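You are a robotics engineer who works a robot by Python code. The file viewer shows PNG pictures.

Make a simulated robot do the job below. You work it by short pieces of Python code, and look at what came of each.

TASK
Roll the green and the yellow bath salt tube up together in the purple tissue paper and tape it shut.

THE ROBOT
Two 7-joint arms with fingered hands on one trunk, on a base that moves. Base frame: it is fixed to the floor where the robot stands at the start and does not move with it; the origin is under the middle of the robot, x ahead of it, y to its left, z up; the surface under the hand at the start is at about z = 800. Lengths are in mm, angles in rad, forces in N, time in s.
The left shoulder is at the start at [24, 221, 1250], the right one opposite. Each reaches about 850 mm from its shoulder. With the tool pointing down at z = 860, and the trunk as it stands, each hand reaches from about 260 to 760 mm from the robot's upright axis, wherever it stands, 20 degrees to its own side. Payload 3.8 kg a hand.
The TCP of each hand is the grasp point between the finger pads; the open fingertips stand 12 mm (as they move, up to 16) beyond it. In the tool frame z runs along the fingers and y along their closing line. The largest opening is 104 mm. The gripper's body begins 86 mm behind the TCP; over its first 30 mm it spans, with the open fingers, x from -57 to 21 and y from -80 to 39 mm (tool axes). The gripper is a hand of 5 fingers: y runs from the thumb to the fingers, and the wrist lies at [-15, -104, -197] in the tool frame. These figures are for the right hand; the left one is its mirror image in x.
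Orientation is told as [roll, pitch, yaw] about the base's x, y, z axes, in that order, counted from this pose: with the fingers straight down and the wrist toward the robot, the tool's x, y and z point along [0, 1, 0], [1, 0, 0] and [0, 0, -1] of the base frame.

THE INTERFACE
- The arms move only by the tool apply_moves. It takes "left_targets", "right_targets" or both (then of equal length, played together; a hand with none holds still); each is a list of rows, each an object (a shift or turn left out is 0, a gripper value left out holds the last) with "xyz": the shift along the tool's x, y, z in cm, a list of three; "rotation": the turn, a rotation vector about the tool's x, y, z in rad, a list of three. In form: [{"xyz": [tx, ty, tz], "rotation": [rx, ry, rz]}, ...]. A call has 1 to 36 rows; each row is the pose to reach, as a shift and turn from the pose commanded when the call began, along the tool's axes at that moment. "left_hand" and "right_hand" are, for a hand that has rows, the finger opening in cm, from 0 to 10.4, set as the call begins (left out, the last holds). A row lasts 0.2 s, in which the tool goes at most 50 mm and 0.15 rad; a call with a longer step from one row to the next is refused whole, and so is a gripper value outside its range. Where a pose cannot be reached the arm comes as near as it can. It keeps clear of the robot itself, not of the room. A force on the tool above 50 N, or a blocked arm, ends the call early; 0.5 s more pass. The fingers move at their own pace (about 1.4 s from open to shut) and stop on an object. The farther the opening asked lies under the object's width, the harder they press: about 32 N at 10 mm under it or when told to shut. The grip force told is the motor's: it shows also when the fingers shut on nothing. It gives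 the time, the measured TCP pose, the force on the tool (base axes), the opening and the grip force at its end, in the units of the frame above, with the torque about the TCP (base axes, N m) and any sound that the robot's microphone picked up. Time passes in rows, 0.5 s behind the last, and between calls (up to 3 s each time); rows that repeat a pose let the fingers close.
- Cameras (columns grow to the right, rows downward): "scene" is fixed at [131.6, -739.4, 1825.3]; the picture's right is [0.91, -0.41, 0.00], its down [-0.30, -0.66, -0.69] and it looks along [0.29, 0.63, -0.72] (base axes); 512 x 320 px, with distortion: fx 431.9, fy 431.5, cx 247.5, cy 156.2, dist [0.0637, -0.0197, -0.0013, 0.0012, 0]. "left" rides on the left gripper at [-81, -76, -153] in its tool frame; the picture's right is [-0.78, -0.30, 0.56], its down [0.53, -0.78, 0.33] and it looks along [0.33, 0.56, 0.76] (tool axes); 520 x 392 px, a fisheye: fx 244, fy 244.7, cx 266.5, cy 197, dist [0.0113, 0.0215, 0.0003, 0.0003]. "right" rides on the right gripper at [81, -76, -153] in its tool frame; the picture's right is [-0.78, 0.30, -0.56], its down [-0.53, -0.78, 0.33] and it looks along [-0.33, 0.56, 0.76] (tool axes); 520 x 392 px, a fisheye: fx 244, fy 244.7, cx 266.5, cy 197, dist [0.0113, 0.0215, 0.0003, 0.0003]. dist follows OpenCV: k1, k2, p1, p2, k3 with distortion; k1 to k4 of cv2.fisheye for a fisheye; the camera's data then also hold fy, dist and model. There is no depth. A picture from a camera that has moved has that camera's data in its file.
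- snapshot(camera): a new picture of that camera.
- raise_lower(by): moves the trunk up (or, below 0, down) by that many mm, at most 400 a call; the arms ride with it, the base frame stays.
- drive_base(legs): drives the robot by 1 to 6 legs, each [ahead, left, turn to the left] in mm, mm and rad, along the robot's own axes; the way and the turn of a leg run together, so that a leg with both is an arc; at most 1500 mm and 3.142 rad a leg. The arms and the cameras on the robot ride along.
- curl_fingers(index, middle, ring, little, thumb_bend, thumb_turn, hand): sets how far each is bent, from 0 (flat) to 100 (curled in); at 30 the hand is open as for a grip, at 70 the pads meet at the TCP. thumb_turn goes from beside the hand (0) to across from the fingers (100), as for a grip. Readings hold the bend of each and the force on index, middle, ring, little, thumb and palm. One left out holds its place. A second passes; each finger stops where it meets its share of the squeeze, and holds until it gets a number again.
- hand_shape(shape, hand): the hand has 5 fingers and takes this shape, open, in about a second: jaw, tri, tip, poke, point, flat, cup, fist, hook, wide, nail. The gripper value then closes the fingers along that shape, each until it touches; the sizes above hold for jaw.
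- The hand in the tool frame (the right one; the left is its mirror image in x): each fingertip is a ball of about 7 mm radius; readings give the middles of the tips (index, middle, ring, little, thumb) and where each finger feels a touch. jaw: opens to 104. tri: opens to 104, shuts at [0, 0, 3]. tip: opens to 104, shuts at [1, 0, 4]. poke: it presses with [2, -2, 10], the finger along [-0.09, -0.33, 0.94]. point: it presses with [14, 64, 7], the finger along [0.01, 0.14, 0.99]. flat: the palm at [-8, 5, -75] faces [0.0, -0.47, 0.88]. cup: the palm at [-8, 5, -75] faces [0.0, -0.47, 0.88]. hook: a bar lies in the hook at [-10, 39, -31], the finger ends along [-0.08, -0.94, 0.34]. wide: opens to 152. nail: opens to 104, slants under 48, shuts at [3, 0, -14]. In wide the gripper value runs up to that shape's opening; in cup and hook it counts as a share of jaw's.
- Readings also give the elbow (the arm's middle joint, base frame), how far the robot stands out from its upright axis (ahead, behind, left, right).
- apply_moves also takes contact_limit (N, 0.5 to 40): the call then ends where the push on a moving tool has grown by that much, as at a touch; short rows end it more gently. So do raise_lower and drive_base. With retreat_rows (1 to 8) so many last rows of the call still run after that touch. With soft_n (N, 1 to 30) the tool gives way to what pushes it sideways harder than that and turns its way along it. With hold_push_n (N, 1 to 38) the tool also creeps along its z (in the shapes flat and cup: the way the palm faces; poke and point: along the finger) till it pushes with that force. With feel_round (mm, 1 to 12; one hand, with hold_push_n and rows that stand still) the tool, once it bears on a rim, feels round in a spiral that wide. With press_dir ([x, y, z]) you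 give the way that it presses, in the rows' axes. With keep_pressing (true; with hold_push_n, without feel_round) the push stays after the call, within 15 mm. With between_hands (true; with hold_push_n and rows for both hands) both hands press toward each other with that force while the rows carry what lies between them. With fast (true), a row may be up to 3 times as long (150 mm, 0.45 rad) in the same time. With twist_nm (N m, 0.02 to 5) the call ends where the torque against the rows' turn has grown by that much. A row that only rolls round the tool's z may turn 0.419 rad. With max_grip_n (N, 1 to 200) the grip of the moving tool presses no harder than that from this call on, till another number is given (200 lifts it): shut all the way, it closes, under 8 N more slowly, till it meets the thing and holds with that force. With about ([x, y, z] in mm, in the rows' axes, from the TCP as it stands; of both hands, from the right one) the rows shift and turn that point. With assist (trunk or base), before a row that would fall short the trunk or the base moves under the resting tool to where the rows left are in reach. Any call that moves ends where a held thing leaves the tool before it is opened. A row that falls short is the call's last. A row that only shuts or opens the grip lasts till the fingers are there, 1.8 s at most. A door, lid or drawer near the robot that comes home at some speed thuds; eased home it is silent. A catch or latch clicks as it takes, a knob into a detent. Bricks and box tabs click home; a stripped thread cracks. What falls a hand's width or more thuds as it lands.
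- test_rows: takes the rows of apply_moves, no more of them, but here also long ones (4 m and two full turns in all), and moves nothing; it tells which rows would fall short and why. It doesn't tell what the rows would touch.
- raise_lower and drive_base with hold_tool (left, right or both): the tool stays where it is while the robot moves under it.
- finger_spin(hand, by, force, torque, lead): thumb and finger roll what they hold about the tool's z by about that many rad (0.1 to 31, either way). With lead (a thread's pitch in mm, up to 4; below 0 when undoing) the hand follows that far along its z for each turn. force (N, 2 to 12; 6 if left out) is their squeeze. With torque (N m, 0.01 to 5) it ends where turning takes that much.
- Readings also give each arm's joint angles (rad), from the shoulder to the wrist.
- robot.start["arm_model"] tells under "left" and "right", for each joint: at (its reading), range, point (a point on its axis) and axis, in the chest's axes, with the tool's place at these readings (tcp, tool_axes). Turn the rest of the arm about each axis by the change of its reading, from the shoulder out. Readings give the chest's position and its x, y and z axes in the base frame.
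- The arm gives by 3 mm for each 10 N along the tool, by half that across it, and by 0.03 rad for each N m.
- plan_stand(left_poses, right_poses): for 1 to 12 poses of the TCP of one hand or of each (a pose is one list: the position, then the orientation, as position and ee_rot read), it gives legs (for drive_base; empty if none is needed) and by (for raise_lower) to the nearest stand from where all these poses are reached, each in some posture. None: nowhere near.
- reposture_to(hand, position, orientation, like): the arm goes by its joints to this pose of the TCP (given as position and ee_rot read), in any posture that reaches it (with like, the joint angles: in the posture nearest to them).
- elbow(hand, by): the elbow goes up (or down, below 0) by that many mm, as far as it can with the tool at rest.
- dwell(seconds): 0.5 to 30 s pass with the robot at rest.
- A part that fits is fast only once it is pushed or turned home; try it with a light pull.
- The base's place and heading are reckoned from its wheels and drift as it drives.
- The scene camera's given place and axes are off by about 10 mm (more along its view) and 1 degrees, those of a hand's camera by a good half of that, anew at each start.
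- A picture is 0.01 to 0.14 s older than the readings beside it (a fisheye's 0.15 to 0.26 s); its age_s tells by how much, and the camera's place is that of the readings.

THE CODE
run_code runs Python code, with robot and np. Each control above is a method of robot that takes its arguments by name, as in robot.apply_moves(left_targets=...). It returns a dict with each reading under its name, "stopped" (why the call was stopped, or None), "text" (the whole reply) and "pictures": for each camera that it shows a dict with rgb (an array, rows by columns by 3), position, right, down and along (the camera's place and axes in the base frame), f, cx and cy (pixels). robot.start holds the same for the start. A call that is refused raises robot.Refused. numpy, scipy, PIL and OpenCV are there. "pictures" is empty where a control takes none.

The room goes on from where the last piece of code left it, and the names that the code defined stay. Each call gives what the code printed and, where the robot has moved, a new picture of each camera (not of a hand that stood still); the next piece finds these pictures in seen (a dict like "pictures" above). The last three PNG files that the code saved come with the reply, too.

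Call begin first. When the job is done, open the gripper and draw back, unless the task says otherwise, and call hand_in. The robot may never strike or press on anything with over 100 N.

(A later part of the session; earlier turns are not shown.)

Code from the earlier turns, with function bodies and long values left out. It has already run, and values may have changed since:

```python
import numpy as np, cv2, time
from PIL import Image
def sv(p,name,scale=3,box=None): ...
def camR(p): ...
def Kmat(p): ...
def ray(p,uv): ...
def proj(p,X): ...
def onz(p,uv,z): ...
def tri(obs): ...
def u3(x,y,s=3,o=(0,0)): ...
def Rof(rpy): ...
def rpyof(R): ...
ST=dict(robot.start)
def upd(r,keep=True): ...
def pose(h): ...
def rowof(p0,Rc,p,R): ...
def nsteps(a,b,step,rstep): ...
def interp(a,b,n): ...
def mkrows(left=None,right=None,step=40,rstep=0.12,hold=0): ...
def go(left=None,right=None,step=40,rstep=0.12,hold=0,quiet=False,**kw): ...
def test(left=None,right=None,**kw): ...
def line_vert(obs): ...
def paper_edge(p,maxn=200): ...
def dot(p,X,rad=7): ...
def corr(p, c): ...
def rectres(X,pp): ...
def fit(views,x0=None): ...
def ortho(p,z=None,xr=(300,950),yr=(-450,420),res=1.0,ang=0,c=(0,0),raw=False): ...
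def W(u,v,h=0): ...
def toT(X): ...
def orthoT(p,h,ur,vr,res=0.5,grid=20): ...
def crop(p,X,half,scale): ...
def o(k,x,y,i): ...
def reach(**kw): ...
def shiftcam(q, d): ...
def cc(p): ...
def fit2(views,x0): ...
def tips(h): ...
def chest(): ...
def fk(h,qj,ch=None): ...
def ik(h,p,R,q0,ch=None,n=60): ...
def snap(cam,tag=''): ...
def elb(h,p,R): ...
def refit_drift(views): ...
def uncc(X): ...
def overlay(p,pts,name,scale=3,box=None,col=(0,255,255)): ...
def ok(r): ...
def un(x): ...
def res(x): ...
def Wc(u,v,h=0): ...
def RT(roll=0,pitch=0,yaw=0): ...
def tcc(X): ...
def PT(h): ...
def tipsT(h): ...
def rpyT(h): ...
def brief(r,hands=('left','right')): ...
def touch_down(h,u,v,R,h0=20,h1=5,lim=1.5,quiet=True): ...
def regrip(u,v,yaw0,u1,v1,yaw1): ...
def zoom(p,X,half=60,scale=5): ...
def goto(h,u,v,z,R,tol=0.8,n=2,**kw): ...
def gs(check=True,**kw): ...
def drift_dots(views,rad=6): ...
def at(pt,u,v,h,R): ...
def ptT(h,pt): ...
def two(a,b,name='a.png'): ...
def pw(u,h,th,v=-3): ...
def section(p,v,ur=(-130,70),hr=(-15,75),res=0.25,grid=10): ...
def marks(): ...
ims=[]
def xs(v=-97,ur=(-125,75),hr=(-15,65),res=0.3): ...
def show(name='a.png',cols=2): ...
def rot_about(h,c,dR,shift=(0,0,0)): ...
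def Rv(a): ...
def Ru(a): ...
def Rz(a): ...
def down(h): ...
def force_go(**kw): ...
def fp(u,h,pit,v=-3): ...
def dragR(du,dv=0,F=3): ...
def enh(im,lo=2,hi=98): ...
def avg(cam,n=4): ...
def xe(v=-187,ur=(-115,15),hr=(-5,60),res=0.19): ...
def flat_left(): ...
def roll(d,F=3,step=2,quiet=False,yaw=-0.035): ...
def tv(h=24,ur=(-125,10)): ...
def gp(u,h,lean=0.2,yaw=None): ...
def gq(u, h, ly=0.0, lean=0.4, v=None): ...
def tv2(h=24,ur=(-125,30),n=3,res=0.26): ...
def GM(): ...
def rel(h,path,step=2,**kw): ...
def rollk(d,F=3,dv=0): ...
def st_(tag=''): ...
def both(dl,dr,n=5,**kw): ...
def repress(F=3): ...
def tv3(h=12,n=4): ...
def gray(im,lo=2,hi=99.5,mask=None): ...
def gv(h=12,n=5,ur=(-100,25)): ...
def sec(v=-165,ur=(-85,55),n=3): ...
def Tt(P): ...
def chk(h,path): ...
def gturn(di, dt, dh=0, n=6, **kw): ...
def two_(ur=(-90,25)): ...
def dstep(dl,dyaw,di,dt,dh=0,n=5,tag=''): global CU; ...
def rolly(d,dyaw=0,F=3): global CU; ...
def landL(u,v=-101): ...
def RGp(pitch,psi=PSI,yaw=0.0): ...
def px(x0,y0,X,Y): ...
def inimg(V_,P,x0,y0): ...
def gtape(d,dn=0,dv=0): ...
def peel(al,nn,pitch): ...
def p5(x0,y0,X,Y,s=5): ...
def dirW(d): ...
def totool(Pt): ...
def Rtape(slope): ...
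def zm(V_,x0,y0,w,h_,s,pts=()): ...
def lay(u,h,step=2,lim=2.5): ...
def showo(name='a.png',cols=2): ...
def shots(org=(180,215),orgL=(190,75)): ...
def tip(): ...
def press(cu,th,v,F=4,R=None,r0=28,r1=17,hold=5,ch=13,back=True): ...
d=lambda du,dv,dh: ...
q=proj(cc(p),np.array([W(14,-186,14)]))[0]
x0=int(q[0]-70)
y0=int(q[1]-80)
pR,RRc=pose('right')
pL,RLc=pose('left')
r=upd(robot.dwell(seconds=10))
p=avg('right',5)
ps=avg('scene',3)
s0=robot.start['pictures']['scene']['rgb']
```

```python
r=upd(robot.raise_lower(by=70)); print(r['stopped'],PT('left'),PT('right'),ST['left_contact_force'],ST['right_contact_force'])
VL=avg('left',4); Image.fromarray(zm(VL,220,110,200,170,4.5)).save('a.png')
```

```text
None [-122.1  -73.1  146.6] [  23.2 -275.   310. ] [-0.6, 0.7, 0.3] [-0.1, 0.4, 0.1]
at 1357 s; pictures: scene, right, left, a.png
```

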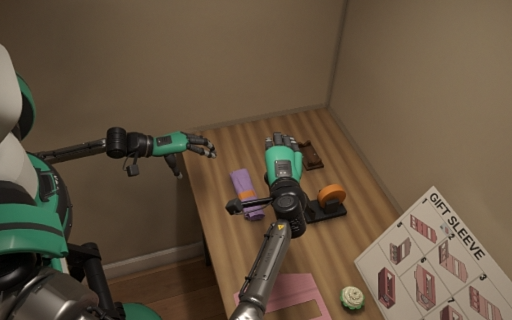

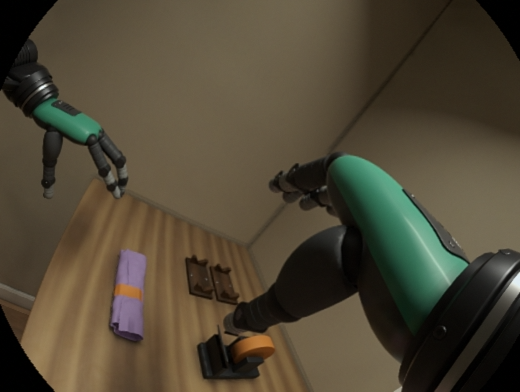

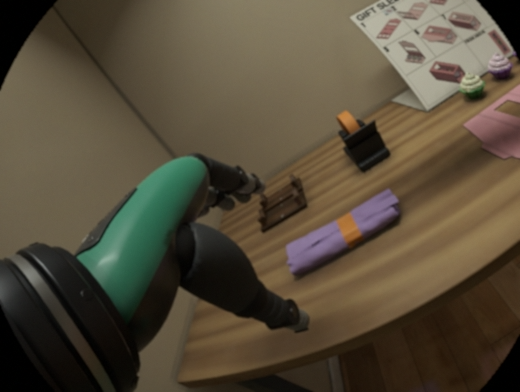

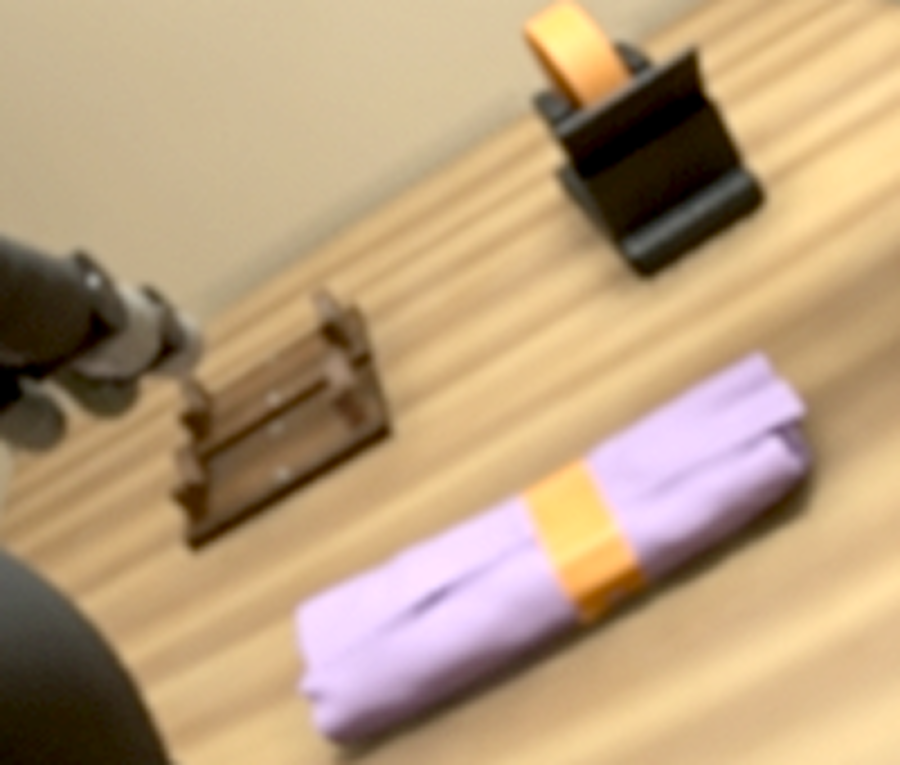

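Request:
hand_in()

```text
Handed in.
```

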